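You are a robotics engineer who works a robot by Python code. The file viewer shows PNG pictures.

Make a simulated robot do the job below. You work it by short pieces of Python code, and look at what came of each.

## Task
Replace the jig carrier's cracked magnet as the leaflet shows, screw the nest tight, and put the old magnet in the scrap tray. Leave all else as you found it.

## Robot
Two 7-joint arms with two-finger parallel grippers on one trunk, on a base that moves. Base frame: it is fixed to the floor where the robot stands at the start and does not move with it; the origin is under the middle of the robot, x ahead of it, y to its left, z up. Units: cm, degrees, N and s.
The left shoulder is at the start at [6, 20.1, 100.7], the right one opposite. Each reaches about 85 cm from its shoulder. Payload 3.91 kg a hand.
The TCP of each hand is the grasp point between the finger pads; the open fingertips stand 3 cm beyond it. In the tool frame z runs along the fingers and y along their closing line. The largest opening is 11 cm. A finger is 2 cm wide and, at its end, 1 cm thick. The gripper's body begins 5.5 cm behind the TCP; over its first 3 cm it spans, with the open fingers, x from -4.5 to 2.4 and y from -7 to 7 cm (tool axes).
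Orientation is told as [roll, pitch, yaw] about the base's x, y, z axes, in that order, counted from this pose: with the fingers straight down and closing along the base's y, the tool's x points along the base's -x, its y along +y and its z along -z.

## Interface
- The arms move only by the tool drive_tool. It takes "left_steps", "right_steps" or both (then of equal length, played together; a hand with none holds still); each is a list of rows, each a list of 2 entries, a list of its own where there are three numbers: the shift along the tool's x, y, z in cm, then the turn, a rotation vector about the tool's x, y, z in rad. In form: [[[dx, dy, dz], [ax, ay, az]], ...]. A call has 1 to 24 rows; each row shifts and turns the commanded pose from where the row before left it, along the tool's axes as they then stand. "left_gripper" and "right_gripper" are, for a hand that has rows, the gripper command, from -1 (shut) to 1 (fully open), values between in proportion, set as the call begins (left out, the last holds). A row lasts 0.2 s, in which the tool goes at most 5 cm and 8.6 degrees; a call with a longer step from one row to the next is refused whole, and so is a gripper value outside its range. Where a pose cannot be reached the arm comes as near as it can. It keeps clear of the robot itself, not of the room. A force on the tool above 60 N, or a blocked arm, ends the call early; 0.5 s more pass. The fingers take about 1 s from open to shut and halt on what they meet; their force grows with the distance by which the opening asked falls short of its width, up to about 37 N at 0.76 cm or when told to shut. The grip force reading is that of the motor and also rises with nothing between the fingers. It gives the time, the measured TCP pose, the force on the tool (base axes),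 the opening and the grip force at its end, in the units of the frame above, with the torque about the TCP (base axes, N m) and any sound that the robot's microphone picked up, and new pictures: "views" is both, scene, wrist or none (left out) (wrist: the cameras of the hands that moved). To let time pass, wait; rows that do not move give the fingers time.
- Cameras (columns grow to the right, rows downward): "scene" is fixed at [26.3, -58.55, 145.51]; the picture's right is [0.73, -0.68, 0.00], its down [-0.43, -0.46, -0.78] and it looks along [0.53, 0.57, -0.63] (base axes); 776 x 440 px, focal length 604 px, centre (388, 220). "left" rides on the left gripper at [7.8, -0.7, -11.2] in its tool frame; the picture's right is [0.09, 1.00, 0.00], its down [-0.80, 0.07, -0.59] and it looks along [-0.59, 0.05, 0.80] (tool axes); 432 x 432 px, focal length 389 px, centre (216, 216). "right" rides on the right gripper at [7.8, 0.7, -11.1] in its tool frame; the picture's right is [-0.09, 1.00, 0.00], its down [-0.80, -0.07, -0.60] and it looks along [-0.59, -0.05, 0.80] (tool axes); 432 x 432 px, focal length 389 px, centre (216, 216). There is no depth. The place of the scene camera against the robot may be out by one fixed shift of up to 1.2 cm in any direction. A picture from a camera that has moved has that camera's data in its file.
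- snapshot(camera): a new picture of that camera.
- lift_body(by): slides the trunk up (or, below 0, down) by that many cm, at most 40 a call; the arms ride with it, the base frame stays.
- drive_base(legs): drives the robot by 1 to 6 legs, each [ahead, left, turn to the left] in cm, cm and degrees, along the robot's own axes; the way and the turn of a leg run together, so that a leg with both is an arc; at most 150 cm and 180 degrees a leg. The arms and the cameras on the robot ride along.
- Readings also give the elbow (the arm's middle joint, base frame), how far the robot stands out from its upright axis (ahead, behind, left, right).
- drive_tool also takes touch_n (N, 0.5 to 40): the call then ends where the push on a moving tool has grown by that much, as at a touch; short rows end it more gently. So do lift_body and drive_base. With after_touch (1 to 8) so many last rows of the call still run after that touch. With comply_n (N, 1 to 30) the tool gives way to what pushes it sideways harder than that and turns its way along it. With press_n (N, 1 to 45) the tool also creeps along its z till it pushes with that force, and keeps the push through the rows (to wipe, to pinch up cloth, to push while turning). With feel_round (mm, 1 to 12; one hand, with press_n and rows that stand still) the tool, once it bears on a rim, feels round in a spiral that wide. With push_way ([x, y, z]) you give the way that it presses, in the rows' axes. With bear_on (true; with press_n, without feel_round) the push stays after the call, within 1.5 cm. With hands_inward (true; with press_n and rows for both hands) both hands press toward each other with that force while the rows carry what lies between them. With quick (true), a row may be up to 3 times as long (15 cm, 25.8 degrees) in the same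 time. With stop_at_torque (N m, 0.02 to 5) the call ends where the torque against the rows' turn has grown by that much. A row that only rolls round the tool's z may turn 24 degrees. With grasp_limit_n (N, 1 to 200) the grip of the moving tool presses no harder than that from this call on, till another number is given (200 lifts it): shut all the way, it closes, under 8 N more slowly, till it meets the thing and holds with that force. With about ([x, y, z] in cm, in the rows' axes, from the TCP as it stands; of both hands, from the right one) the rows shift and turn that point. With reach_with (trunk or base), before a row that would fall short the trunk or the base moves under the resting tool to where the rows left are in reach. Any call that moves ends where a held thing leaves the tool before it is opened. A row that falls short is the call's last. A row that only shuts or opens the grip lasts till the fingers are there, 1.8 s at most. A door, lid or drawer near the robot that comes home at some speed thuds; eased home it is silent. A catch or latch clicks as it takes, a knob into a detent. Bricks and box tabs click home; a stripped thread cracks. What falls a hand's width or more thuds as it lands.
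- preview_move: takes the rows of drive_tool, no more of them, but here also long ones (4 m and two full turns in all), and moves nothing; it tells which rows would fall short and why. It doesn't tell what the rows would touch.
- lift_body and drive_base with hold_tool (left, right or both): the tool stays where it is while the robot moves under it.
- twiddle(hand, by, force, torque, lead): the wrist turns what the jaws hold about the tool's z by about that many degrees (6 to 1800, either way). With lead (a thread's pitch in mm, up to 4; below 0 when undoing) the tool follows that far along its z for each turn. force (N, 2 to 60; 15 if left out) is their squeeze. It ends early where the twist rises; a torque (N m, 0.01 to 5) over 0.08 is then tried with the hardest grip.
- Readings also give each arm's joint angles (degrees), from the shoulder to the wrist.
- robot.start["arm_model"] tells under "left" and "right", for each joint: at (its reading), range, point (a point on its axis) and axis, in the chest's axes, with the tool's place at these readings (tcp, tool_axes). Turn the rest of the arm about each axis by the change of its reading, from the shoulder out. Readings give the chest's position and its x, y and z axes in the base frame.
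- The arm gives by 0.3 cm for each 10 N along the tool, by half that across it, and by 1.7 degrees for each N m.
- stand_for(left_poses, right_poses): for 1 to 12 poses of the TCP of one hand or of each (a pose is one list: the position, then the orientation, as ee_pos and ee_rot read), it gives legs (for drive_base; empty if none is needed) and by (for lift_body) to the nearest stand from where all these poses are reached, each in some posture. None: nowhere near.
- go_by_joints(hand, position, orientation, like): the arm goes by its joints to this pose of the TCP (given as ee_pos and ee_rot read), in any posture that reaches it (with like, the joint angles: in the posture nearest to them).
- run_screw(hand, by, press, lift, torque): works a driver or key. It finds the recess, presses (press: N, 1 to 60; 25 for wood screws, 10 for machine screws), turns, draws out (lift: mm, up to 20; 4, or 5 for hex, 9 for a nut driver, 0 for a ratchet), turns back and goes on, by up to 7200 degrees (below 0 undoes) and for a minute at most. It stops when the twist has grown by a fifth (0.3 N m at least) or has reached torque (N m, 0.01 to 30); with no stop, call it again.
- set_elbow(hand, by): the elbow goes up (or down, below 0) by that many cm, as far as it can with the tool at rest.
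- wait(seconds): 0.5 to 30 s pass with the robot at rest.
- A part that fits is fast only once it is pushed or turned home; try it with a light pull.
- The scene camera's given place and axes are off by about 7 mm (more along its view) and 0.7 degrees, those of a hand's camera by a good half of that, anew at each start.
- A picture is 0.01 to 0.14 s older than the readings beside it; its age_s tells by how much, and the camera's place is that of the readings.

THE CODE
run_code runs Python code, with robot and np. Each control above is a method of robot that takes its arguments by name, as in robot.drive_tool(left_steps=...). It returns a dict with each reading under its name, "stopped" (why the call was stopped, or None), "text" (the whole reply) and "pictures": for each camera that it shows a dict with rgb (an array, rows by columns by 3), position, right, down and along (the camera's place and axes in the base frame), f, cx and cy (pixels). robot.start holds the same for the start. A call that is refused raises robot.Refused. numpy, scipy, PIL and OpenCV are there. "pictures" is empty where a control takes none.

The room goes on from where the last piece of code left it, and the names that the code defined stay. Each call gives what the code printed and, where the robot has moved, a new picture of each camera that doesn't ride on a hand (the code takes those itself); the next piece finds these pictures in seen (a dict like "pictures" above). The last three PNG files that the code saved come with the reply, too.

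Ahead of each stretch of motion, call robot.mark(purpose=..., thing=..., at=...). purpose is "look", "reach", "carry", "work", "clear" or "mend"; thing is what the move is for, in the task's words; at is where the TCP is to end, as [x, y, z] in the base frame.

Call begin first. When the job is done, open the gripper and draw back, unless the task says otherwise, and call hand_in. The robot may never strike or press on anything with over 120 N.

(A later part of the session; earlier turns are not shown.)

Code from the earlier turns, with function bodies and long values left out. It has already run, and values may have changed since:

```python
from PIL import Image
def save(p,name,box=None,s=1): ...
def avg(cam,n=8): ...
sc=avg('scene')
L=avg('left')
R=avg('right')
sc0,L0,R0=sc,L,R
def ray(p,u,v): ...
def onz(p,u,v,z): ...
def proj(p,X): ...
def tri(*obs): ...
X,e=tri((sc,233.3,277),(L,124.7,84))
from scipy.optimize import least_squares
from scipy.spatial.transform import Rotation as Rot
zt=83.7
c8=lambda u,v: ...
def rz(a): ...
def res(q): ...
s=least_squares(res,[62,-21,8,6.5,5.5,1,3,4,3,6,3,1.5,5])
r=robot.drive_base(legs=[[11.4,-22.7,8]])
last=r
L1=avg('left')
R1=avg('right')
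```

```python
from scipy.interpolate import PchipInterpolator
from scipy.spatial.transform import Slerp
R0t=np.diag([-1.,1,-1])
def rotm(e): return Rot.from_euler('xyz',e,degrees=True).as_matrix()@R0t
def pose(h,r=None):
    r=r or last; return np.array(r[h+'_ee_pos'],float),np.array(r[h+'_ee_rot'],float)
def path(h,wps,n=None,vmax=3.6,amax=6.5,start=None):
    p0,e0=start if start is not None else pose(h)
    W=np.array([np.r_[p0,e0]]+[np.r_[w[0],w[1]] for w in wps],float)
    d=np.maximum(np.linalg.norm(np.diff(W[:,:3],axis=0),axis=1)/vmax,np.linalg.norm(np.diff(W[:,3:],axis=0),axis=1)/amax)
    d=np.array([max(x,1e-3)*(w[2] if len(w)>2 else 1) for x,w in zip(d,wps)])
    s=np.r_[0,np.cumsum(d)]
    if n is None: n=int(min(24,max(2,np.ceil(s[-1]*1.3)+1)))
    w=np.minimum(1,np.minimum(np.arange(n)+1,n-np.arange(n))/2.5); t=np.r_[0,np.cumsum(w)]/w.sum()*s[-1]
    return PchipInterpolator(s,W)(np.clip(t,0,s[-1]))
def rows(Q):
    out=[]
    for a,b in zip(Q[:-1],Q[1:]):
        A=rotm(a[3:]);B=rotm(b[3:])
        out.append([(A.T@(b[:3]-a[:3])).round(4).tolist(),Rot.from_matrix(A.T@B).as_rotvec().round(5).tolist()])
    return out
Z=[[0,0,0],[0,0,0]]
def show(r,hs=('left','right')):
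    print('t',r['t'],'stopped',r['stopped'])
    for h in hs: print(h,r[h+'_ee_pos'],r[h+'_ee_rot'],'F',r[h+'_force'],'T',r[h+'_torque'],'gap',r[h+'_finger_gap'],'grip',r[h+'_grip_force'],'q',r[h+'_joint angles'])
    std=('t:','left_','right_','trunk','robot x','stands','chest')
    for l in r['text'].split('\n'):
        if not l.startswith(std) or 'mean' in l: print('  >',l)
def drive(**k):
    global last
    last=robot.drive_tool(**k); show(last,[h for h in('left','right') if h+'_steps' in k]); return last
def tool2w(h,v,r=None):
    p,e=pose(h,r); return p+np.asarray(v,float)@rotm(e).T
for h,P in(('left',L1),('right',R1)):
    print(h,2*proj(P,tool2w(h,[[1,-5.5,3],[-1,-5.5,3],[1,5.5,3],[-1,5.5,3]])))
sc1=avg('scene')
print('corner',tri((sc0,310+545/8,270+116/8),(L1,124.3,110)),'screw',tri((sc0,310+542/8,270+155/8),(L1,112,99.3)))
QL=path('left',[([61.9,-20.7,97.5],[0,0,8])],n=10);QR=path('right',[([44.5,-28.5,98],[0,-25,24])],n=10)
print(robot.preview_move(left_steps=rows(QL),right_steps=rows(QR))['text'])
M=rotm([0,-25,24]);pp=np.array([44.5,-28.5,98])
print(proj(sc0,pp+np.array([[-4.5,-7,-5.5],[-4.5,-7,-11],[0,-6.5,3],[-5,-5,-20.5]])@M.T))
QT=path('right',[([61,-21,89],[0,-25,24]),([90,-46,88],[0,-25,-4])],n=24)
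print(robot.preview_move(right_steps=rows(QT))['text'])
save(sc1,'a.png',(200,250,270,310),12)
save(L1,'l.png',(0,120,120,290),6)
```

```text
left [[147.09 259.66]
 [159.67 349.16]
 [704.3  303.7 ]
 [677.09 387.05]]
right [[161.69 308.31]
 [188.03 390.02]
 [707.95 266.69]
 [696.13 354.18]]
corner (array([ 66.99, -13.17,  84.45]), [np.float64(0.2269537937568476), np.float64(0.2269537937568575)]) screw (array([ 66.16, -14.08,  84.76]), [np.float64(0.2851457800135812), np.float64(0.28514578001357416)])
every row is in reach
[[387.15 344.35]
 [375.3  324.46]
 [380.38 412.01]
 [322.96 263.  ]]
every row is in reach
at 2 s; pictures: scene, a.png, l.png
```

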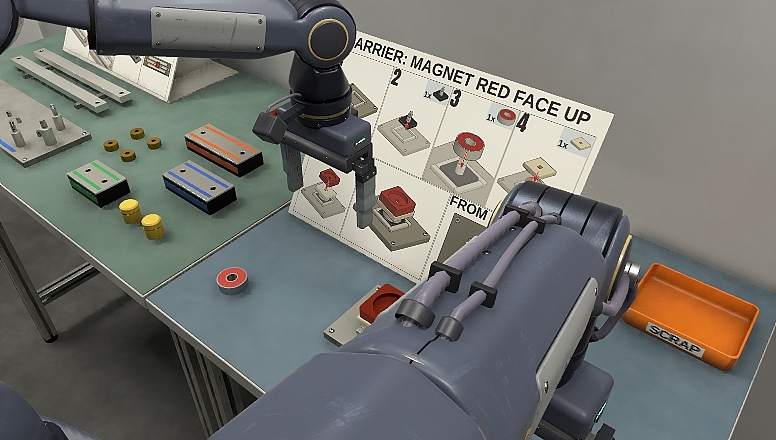

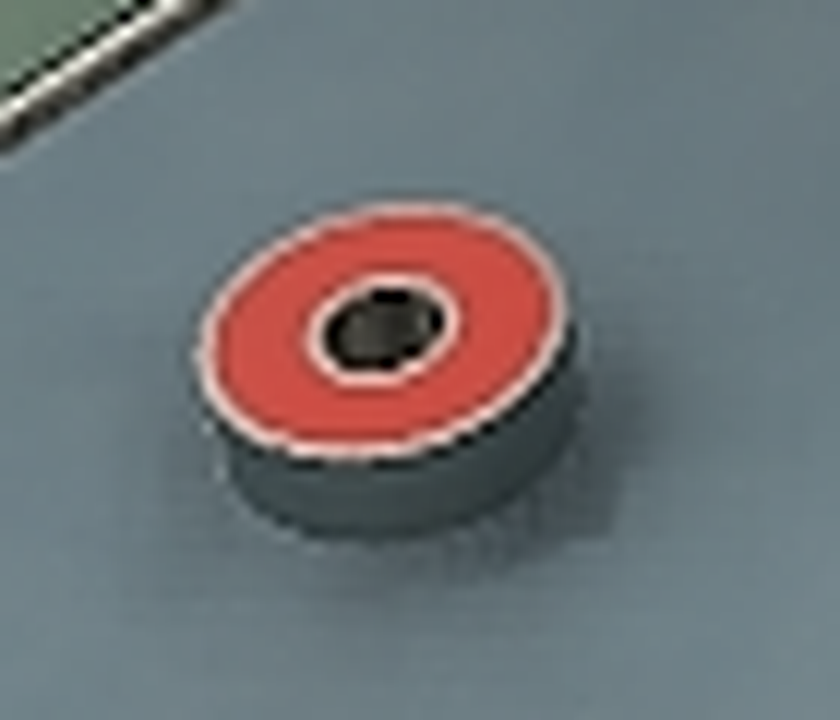

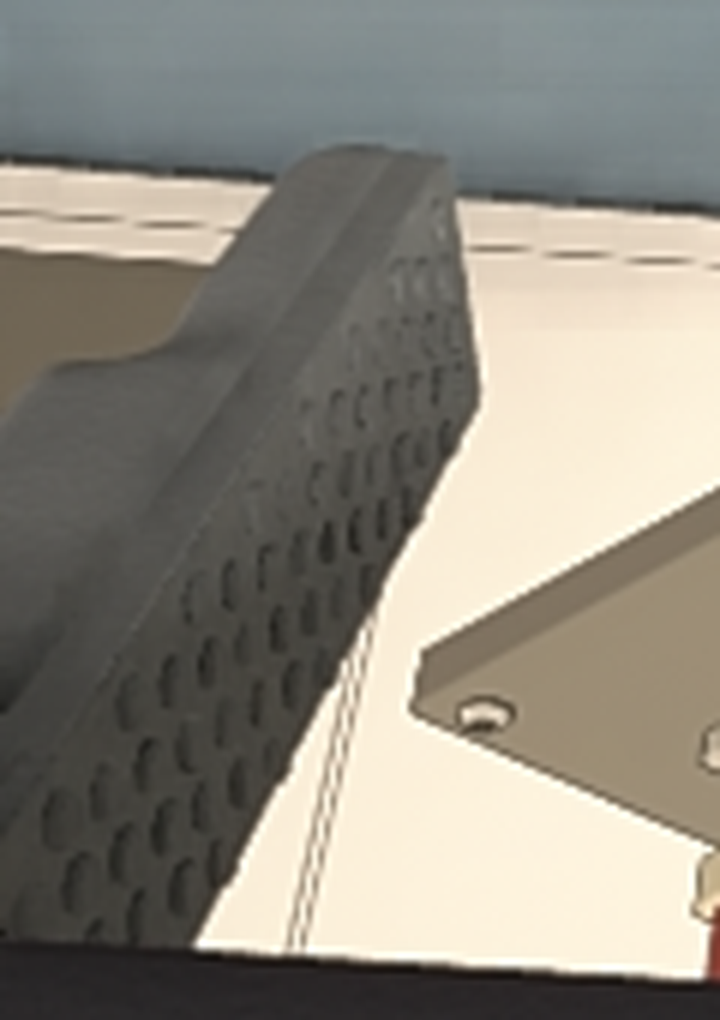

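```python
obsL=[(L0,robot.start),(L1,last)];obsR=[(R0,robot.start),(R1,last)]
g=lambda w:2*w/11-1
robot.mark(purpose='reach',thing='nest',at=[62.1,-20.7,96.5])
QL=path('left',[([62.1,-20.7,96.5],[0,0,8])],n=10);QR=path('right',[([43.5,-27.5,96],[0,-25,20])],n=10)
r=drive(left_steps=rows(QL),right_steps=rows(QR),left_gripper=g(8),right_gripper=g(7))
L2=avg('left');R2=avg('right');sc2=avg('scene');obsL.append((L2,last));obsR.append((R2,last))
save(L2,'l.png',s=3);save(R2,'r.png',s=3)
```

```text
t 5.3 stopped None
left [61.81, -20.56, 96.51] [0.1, 0.2, 8.0] F [-0.6, 0.0, 0.3] T [0.0, 0.01, 0.0] gap 7.99 grip 0.1 q [-35.8, 47.8, -1.5, 73.2, -16.1, 71.5, 41.5]
right [43.31, -27.69, 96.22] [0.4, -24.7, 20.0] F [-0.9, -0.5, 0.4] T [-0.02, -0.02, -0.01] gap 7.01 grip 0.1 q [-15.6, -2.4, 24.6, 140.5, -42.0, 38.9, 56.3]
  > left joints allow a turn about the tool's z of: [240.0, -170.0]
  > right joints allow a turn about the tool's z of: [110.0, -230.0]
at 5 s; pictures: scene, l.png, r.png
```

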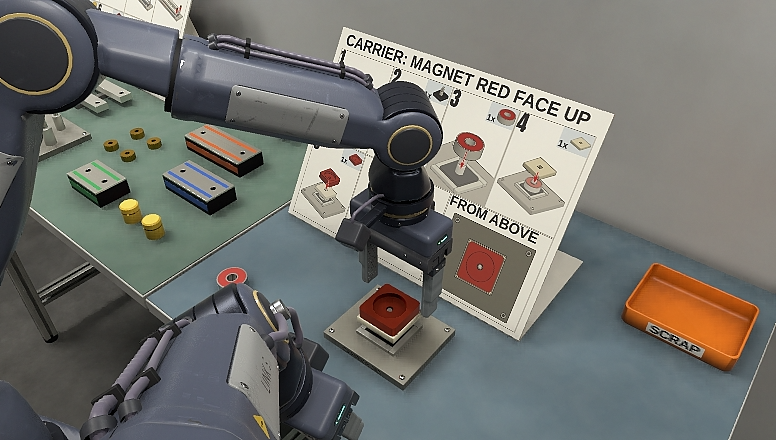

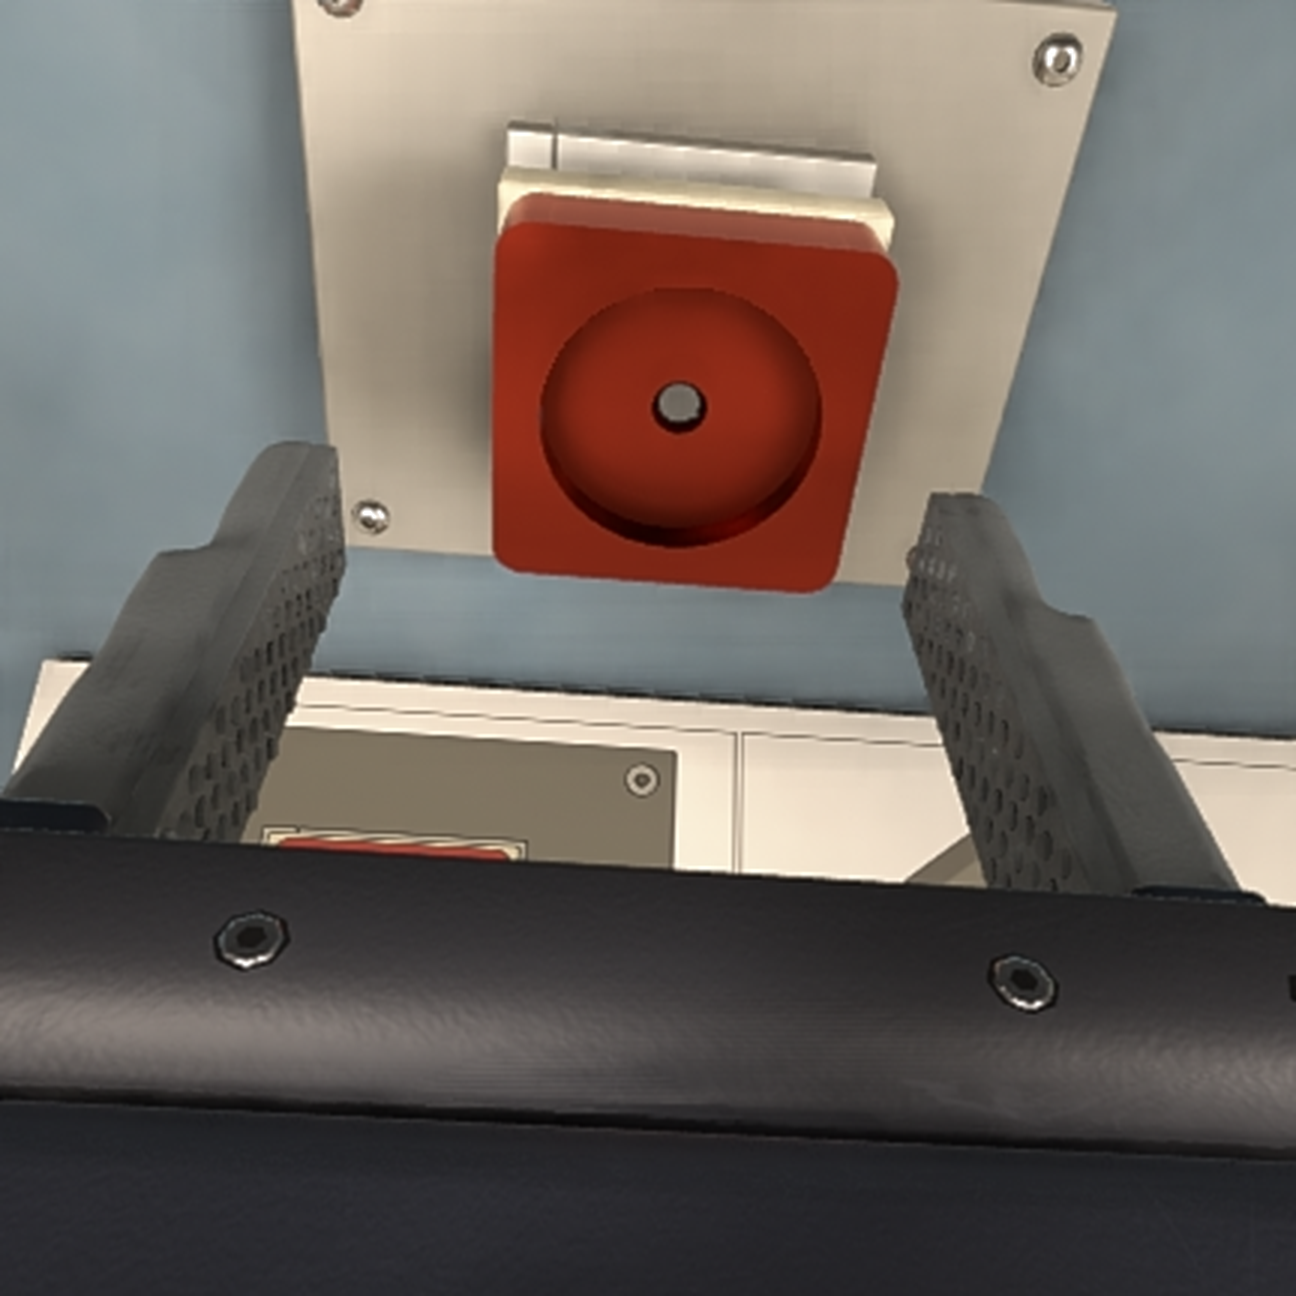

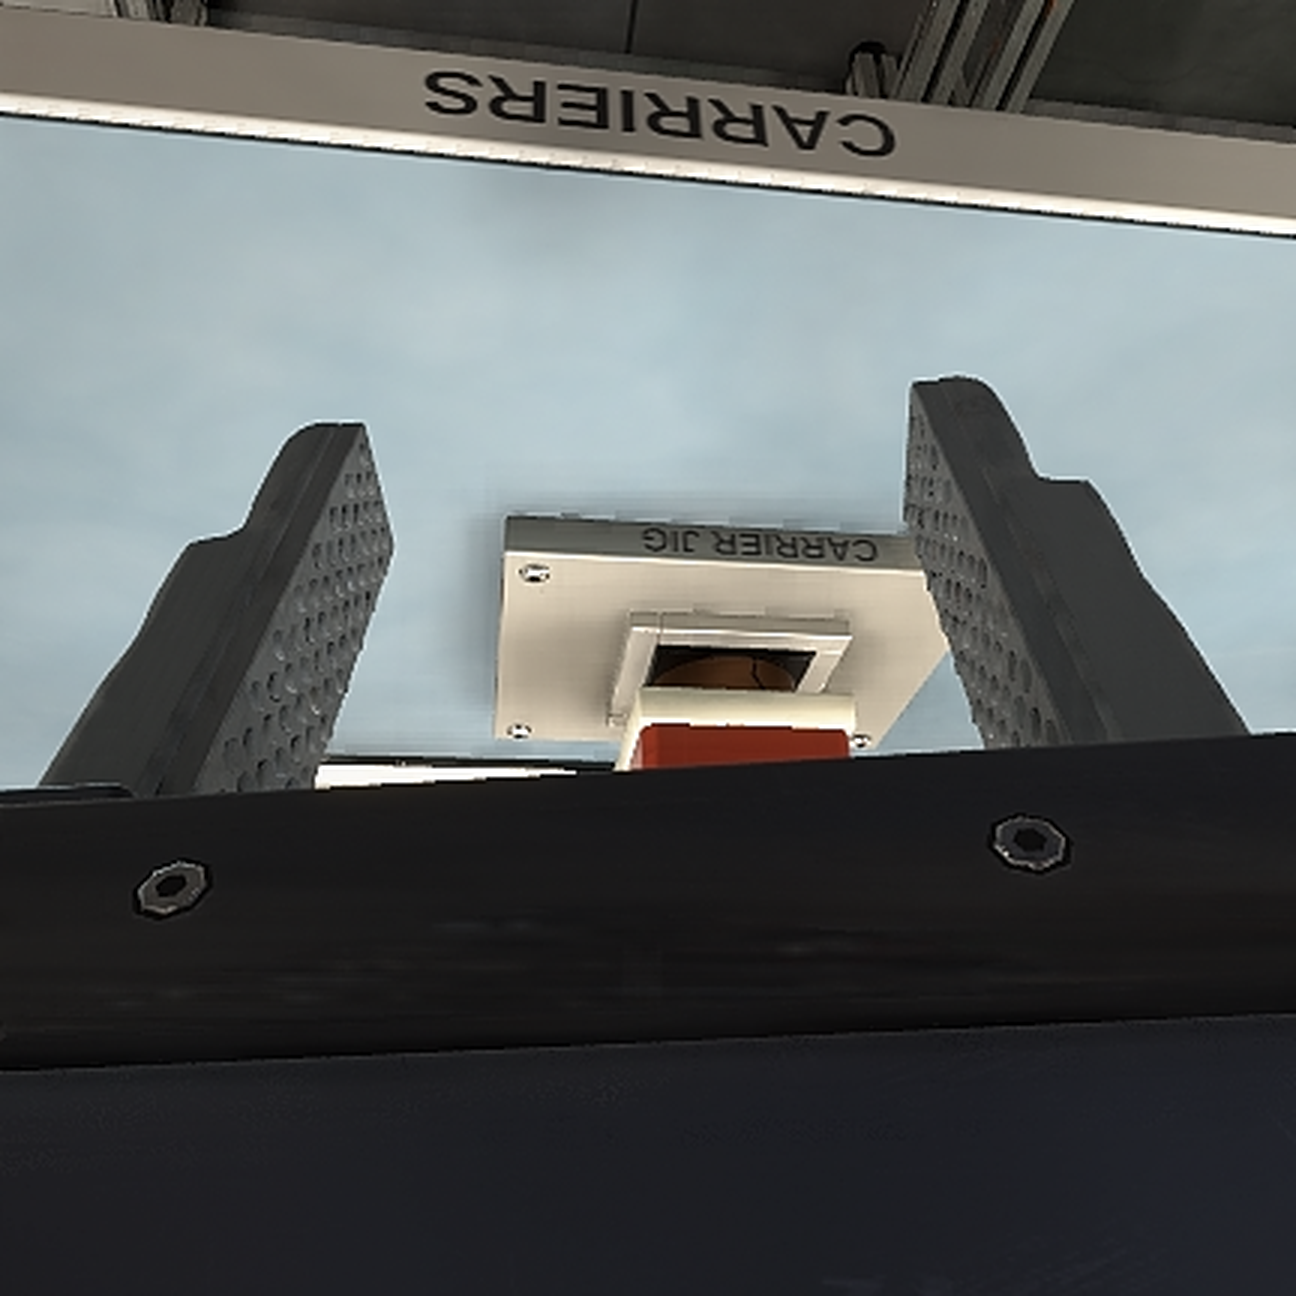

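```python
from PIL import ImageDraw
def tiles(items,name,hw=12,s=12,cols=4):
    n=len(items);W=2*hw*s;im=Image.new('RGB',(cols*(W+4),((n+cols-1)//cols)*(W+4)))
    for i,(p,u,v) in enumerate(items):
        u0,v0=int(round(u))-hw,int(round(v))-hw
        t=Image.fromarray(p['rgb']).crop((u0,v0,u0+2*hw,v0+2*hw)).resize((W,W),Image.BICUBIC);d=ImageDraw.Draw(t)
        x,y=(u-u0)*s,(v-v0)*s
        for a,b in((1,0),(-1,0),(0,1),(0,-1)): d.line([x+4*a,y+4*b,x+14*a,y+14*b],fill=(0,255,0))
        d.text((2,2),f'{i}: {u:.1f},{v:.1f}',fill=(255,255,0))
        im.paste(t,((i%cols)*(W+4),(i//cols)*(W+4)))
    im.save(name)
tiles([(L2,335/3,447/3),(L2,346/3,562/3),(L2,932/3,493/3),(L2,902/3,607/3),(L1,74.5,146),(L1,80.2,186.5),(L1,345,167.5),(L1,334,205),
(R2,363/3,423/3),(R2,394/3,543/3),(R2,913/3,382/3),(R2,903/3,509/3),(R1,72.5,145),(R1,85.3,185),(R1,356.3,123.5),(R1,350.3,166),
(L2,1117/3,12/3),(L2,679/3,406/3),(R2,504/3,551/3),(R2,495/3,739/3)],'l.png')
save(sc2,'a.png',(340,230,460,350),10)
save(R2,'r.png',(155,160,325,265),8)
for P,r in obsL: print(rotm(r['left_ee_rot']).T@(P['position']-np.array(r['left_ee_pos'])), np.round(rotm(r['left_ee_rot']).T@P['along'],4).tolist(), r['chest position'],r['robot x, y, heading'])
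```

```text
[  7.75  -0.73 -11.  ] [-0.5929, 0.0517, 0.8036] [0.15, -0.05, 100.58] [0.09, -0.14, -0.0]
[  7.71  -0.57 -11.06] [-0.5925, 0.0518, 0.804] [13.21, -21.88, 100.67] [12.71, -21.69, 8.2]
[  7.78  -0.76 -11.01] [-0.5922, 0.0503, 0.8042] [13.17, -21.87, 100.67] [12.7, -21.68, 8.2]
at 5 s; pictures: l.png, a.png, r.png
```

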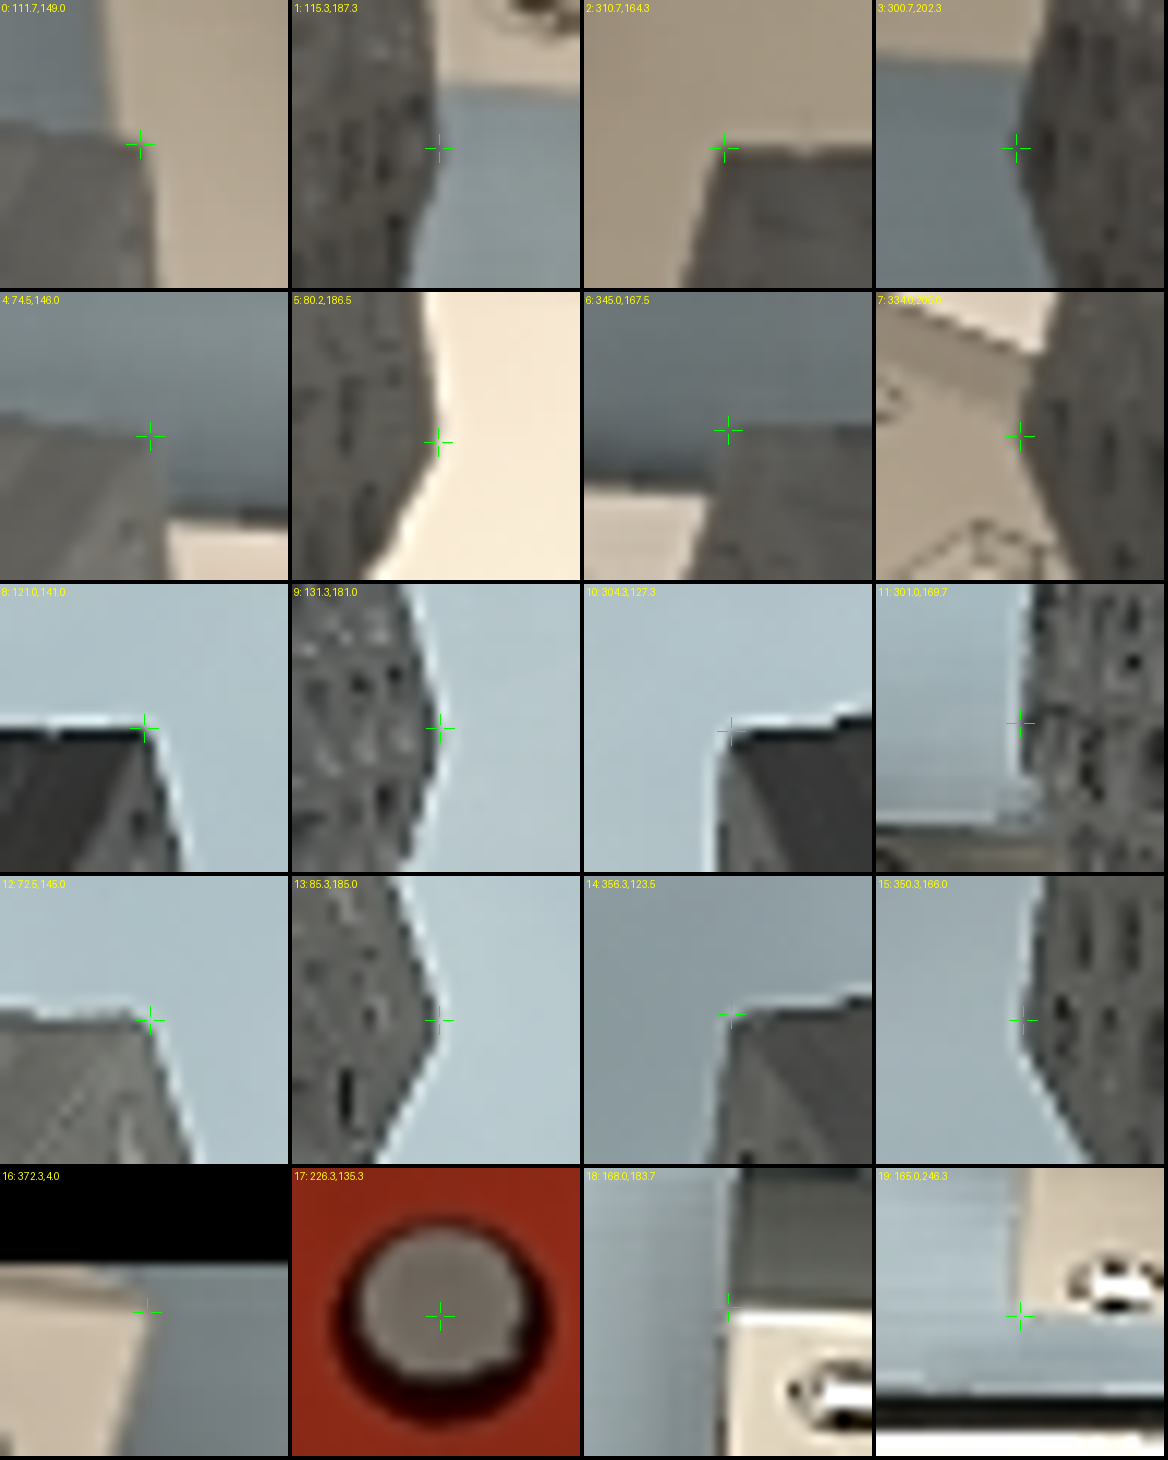

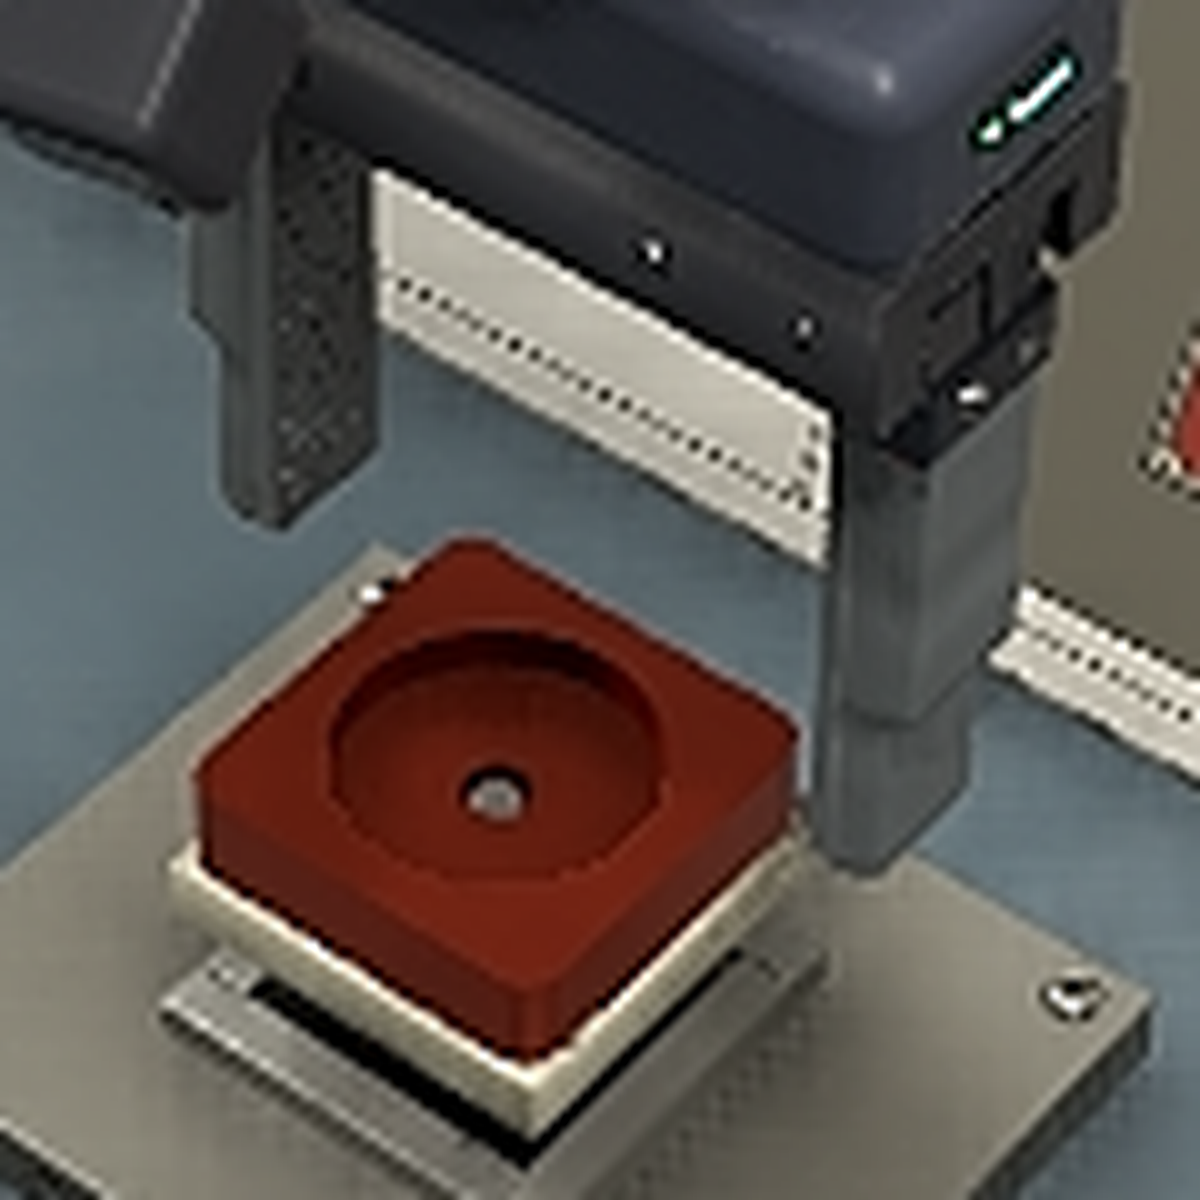

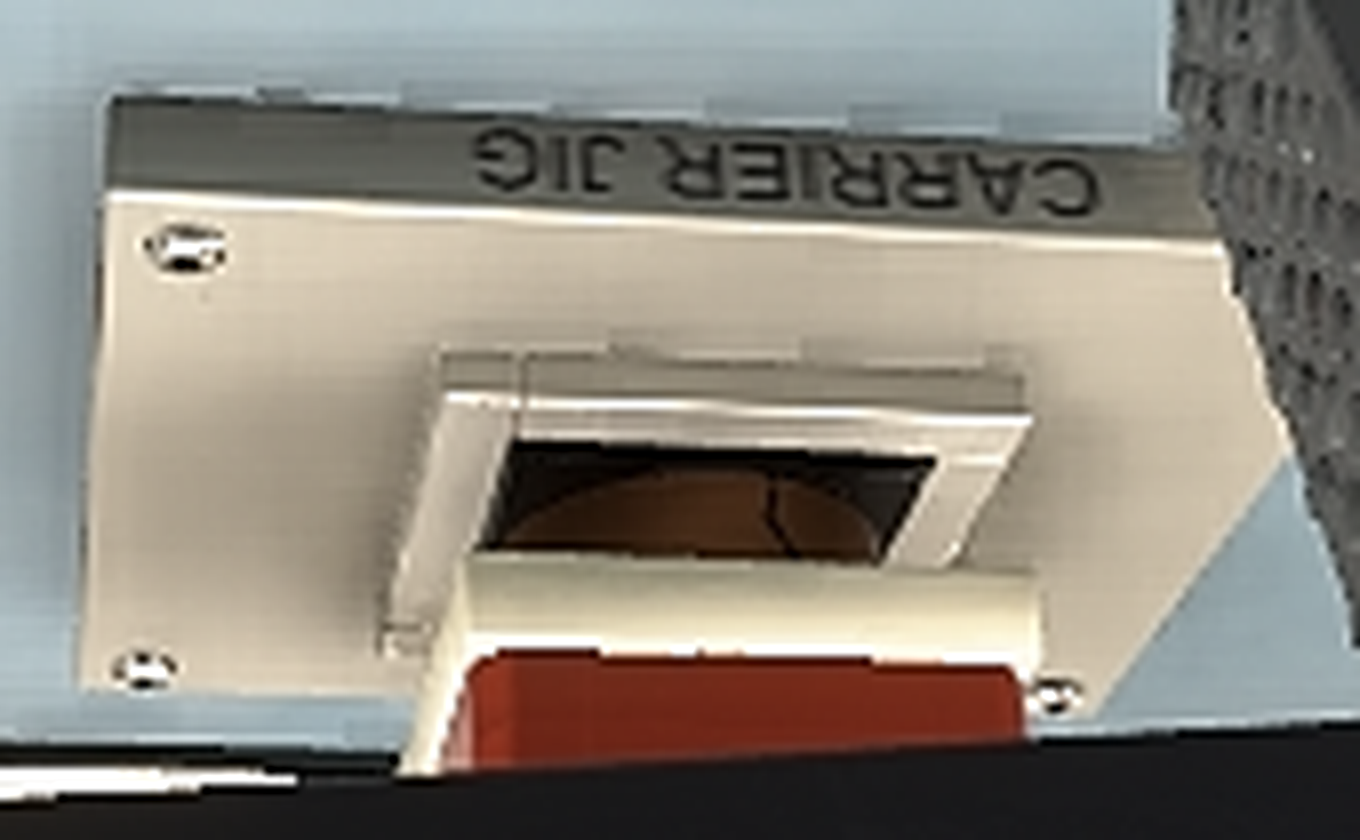

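```python
def nomcam(h):
    s=1 if h=='left' else -1; t=np.radians(36.5)
    A=np.array([[0,1,0],[-np.cos(t),0,-np.sin(t)],[-np.sin(t),0,np.cos(t)]]).T
    return rz(-5*s)@A, np.array([7.8,-0.68*s,-11.15])
def camM(p):
    M=np.array([p['right'],p['down'],p['along']],float).T;U,_,V=np.linalg.svd(M);return U@V
def tcp_of(p,h):
    A,c=nomcam(h);T=camM(p)@A.T;return np.array(p['position'])-T@c,T
def eul(T): return Rot.from_matrix(T@R0t).as_euler('xyz',degrees=True)
for h,ob in(('left',obsL),('right',obsR)):
    for P,r in ob:
        p,T=tcp_of(P,h);print(h,p,eul(T),r[h+'_ee_pos'],r[h+'_ee_rot'])
def cor(p,c):
    M=camM(p);N=M@Rot.from_rotvec(np.radians(c[3:])).as_matrix();q=dict(p)
    q.update(position=np.array(p['position'])+M@c[:3],right=N[:,0],down=N[:,1],along=N[:,2]);return q
par=dict(x=62,y=-20.7,a=8,zt=83.7,w=6.5,d=5.5,h=1.1,pw=2.9,pz=4.4,pz0=3.5,nz=5.9,fw=3.1,fz=1.7,rz=5.2,sw=5.8,sd=4.8,sz=1.2,fx=0.9,fzz=3,fy=0,mx=52.5,my=1.3,mz=1.8,lx=68,ly=9.5,lz=0.2,nr=2,nw=2.8,na=0)
for c in 'SLR':
    for i in range(6): par[c+str(i)]=0
r8=lambda u,v:(155+u/8,160+v/8)
s10=lambda u,v:(340+u/10,230+v/10)
t3=lambda u,v:(u/3,v/3)
extra=[]
def model(q):
    k=type('K',(),q);cs={c:np.array([q[c+str(i)] for i in range(6)]) for c in 'SLR'}
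    P=lambda i,j,l:np.array([k.x,k.y,k.zt])+rz(k.a)@np.array([i,j,l])
    S=cor(sc0,cs['S']);l0,l1,l2=[cor(p,cs['L']) for p in(L0,L1,L2)];r1,r2=[cor(p,cs['R']) for p in(R1,R2)]
    out=[]
    def O(c,X,uv,sg=.5): out.extend((proj(c,X)-np.array(uv))/sg)
    d,w,h,pw,pz,pz0,fw,fz=k.d,k.w,k.h,k.pw,k.pz,k.pz0,k.fw,k.fz
    for X,u in [(P(-d,w,h),(106,495)),(P(-d,-w,h),(745,920)),(P(d,-w,h),(1165,478)),(P(d,w,h),(545,116)),(P(-d,-w,0),(745,966)),(P(-d,w,0),(112,542)),(P(d,-w,0),(1160,520)),
        (P(-pw,pw,pz),(376,372)),(P(-pw,-pw,pz),(665,548)),(P(pw,-pw,pz),(897,326)),(P(-pw,-pw,pz0),(665,592)),(P(0,0,k.nz),(639,281)),
        (P(-fw,fw,fz),(362,487)),(P(-fw,-fw,fz),(665,678)),(P(fw,-fw,fz),(905,440)),(P(0,0,k.rz),(637,314)),
        (P(-k.sd,k.sw,k.sz),(174,482)),(P(-k.sd,-k.sw,k.sz),(735,858)),(P(k.sd,-k.sw,k.sz),(1098,477))]: O(S,X,c8(*u),.4)
    for X,u in [(P(-d,w,h),(1118,12)),(P(0,0,k.rz),(679,407)),(P(-k.sd,k.sw,k.sz),(1058,59)),(P(k.sd,-k.sw,k.sz),(370,516)),(P(-fw,-fw,fz),(507,130)),(P(-fw,fw,fz),(877,163))]: O(l2,X,t3(*u))
    O(l1,P(d,w,h),(124.3,110));O(l1,P(k.sd,k.sw,k.sz),(112,99.3));O(l1,P(fw,fw,h),(67.5,73.3),1)
    for X,u in [(P(-d,-w,h),(104,190)),(P(-d,-w,0),(110,96)),(P(d,-w,h),(79,688)),(P(-k.sd,-k.sw,k.sz),(185,248)),(P(k.sd,-k.sw,k.sz),(145,670)),(P(k.sd,k.sw,k.sz),(1053,693)),(P(-fw,-fw,fz),(442,393)),(P(-fw,fw,fz),(1033,414)),(P(-fw,-fw,h),(440,352)),(P(-pw,-pw,pz0),(463,552)),(P(-pw,pw,pz0),(1040,572))]: O(r2,X,r8(*u))
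    # lines/circles in L2
    def loc(c,uv,z): return rz(k.a).T@(onz(c,*uv,k.zt+z)-np.array([k.x,k.y,0]))
    for uv in [(541,410),(822,410),(690,287),(675,547),(580,505),(780,510)]: out.append((np.linalg.norm(loc(l2,t3(*uv),k.nz)[:2])-k.nr)/(.02 if uv[0] not in(580,780) else .08))
    for uv,ax,sg in [((495,260),1,-1),((493,540),1,-1),((897,295),1,1),((840,565),1,1),((540,222),0,-1),((860,251),0,-1),((530,573),0,1),((800,593),0,1)]: out.append(((rz(k.na).T@loc(l2,t3(*uv),k.nz))[ax]-sg*k.nw)/.025)
    for uv,ax,v in [((293,10),1,-w),((331,440),1,-w),((984,485),1,w),((400,550),0,d),((870,584),0,d)]: out.append((loc(l2,t3(*uv),h)[ax]-v)/.04)
    def F(Praw,hn,gap,i,j):
        p,T=tcp_of(Praw,hn);return p+T@np.array([i*k.fx,j*(gap/2+k.fy),k.fzz])
    ij=[(1,-1),(-1,-1),(1,1),(-1,1)]
    for c,Praw,hn,gap,uvs in [(l2,L2,'left',8,[(111.9,149),(115.4,188.5),(310.4,164.4),(300.7,202.3)]),(l1,L1,'left',11,[(74.5,146),(80.2,186.3),(344.8,167.4),(334,205)]),
        (r2,R2,'right',7,[(121.2,141),(131.5,181.5),(304.2,127.5),(301,169.7)]),(r1,R1,'right',11,[(72.6,145),(85.4,185.3),(356.2,123.5),(350.2,166.5)])]:
        for (i,j),uv in zip(ij,uvs): O(c,F(Praw,hn,gap,i,j),uv,.5 if i>0 else 1)
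    O(S,F(L2,'left',8,1,1),s10(283,530),.6);O(S,F(L2,'left',8,-1,1),s10(380,450),.6)
    M=np.array([k.mx,k.my,k.zt+k.mz]);O(S,M,(200+384/12,250+329/12),.4);O(l0,M,(70+437/8,30+438/8),.7)
    M=np.array([k.lx,k.ly,k.zt+k.lz]);O(S,M,(288.5,212.3),.7);O(l0,M,(219.2,250.3),1);O(l1,M,(404,177.5),1)
    out.extend(cs['S'][:3]/.9);out.extend(cs['S'][3:]/.5)
    for c in 'LR': out.extend(cs[c][:3]/.3);out.extend(cs[c][3:]/.3)
    out.extend([(k.fzz-3)/.1,k.fy/.05,(k.mz-1.8)/.3,(k.lz-.2)/.2])
    for f in extra: out.extend(f(k,cs,P))
    return np.array(out)
def fit():
    global par,CS,K
    ks=list(par);s=least_squares(lambda v:model(dict(zip(ks,v))),[par[k] for k in ks],loss='soft_l1',f_scale=1.5)
    sd=np.sqrt(np.diag(np.linalg.inv(s.jac.T@s.jac)));par=dict(zip(ks,s.x));K=type('K',(),par)
    CS={c:np.array([par[c+str(i)] for i in range(6)]) for c in 'SLR'}
    print(' '.join(f'{k}={v:.2f}±{e:.2f}' for k,v,e in zip(ks,s.x,sd)));print('rms',np.sqrt(np.mean(s.fun**2)),[(i,round(float(v),1)) for i,v in enumerate(s.fun) if abs(v)>2.2])
fit()
```

```text
left [ 50.9    7.67 102.19] [ 0.02 -0.02 -0.04] [50.85, 7.72, 102.34] [0.0, 0.0, 0.0]
left [ 62.33  -7.16 102.31] [0.14 0.11 7.94] [62.25, -7.28, 102.4] [0.1, 0.1, 8.0]
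left [ 61.84 -20.66  96.37] [-0.01  0.22  7.99] [61.81, -20.56, 96.51] [0.1, 0.2, 8.0]
right [ 35.1  -27.52 102.28] [-0.06  0.05  0.  ] [35.21, -27.42, 102.14] [0.0, 0.1, 0.0]
right [ 51.46 -44.16 102.23] [-0.01  0.18  7.98] [51.58, -44.12, 102.11] [0.1, 0.0, 7.8]
right [ 43.29 -27.8   96.23] [  0.25 -24.73  20.06] [43.31, -27.69, 96.22] [0.4, -24.7, 20.0]
x=60.83±0.05 y=-20.14±0.02 a=8.03±0.10 zt=85.95±0.10 w=6.50±0.02 d=5.47±0.02 h=1.09±0.04 pw=2.91±0.02 pz=4.34±0.07 pz0=3.43±0.05 nz=5.82±0.06 fw=3.05±0.01 fz=1.67±0.05 rz=5.12±0.06 sw=5.74±0.02 sd=4.72±0.02 sz=1.17±0.04 fx=0.95±0.01 fzz=2.97±0.09 fy=0.12±0.03 mx=51.12±0.08 my=1.77±0.05 mz=1.53±0.12 lx=66.21±0.13 ly=9.57±0.13 lz=0.46±0.17 nr=2.10±0.01 nw=2.80±0.02 na=-0.09±0.26 S0=-0.89±0.29 S1=-0.93±0.33 S2=-0.69±0.24 S3=0.30±0.24 S4=-0.19±0.20 S5=0.08±0.14 L0=0.29±0.04 L1=-0.26±0.07 L2=-0.64±0.11 L3=0.57±0.20 L4=-0.18±0.14 L5=0.06±0.08 R0=0.07±0.03 R1=0.50±0.06 R2=0.14±0.11 R3=0.57±0.15 R4=0.12±0.08 R5=-0.31±0.10
rms 0.7490515445495501 [(55, -2.5), (73, -2.5), (162, 2.3)]
at 5 s; pictures: none, as the robot has not moved
```

```python
def cur(h):
    P=robot.snapshot(camera=h)['pictures'][h];p,T=tcp_of(P,h);return p,eul(T)
def look(n=5):
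    return avg('left',n),avg('right',n),avg('scene',n)
robot.mark(purpose='reach',thing='nest',at=[60.83,-20.14,93.6])
Q=path('left',[([60.95,-20.2,95.3],[0,0,8]),([60.83,-20.14,93.6],[0,0,8])],n=6,start=cur('left'))
r=drive(left_steps=rows(Q))
print(cur('left'))
L3,R3,sc3=look()
save(L3,'l.png',s=3);save(R3,'r.png',(155,160,325,265),8);save(sc3,'a.png',(340,250,460,370),10)
```

```text
t 6.8 stopped None
left [61.08, -19.87, 93.69] [-0.2, 0.0, 7.9] F [0.6, -0.6, 0.3] T [0.0, 0.0, -0.01] gap 7.99 grip 0.0 q [-35.0, 47.7, -1.9, 78.5, -16.6, 65.9, 42.0]
  > left joints allow a turn about the tool's z of: [240.0, -170.0]
(array([ 61.1 , -19.89,  93.66]), array([-0.22, -0.  ,  7.91]))
at 7 s; pictures: scene, l.png, r.png, a.png
```

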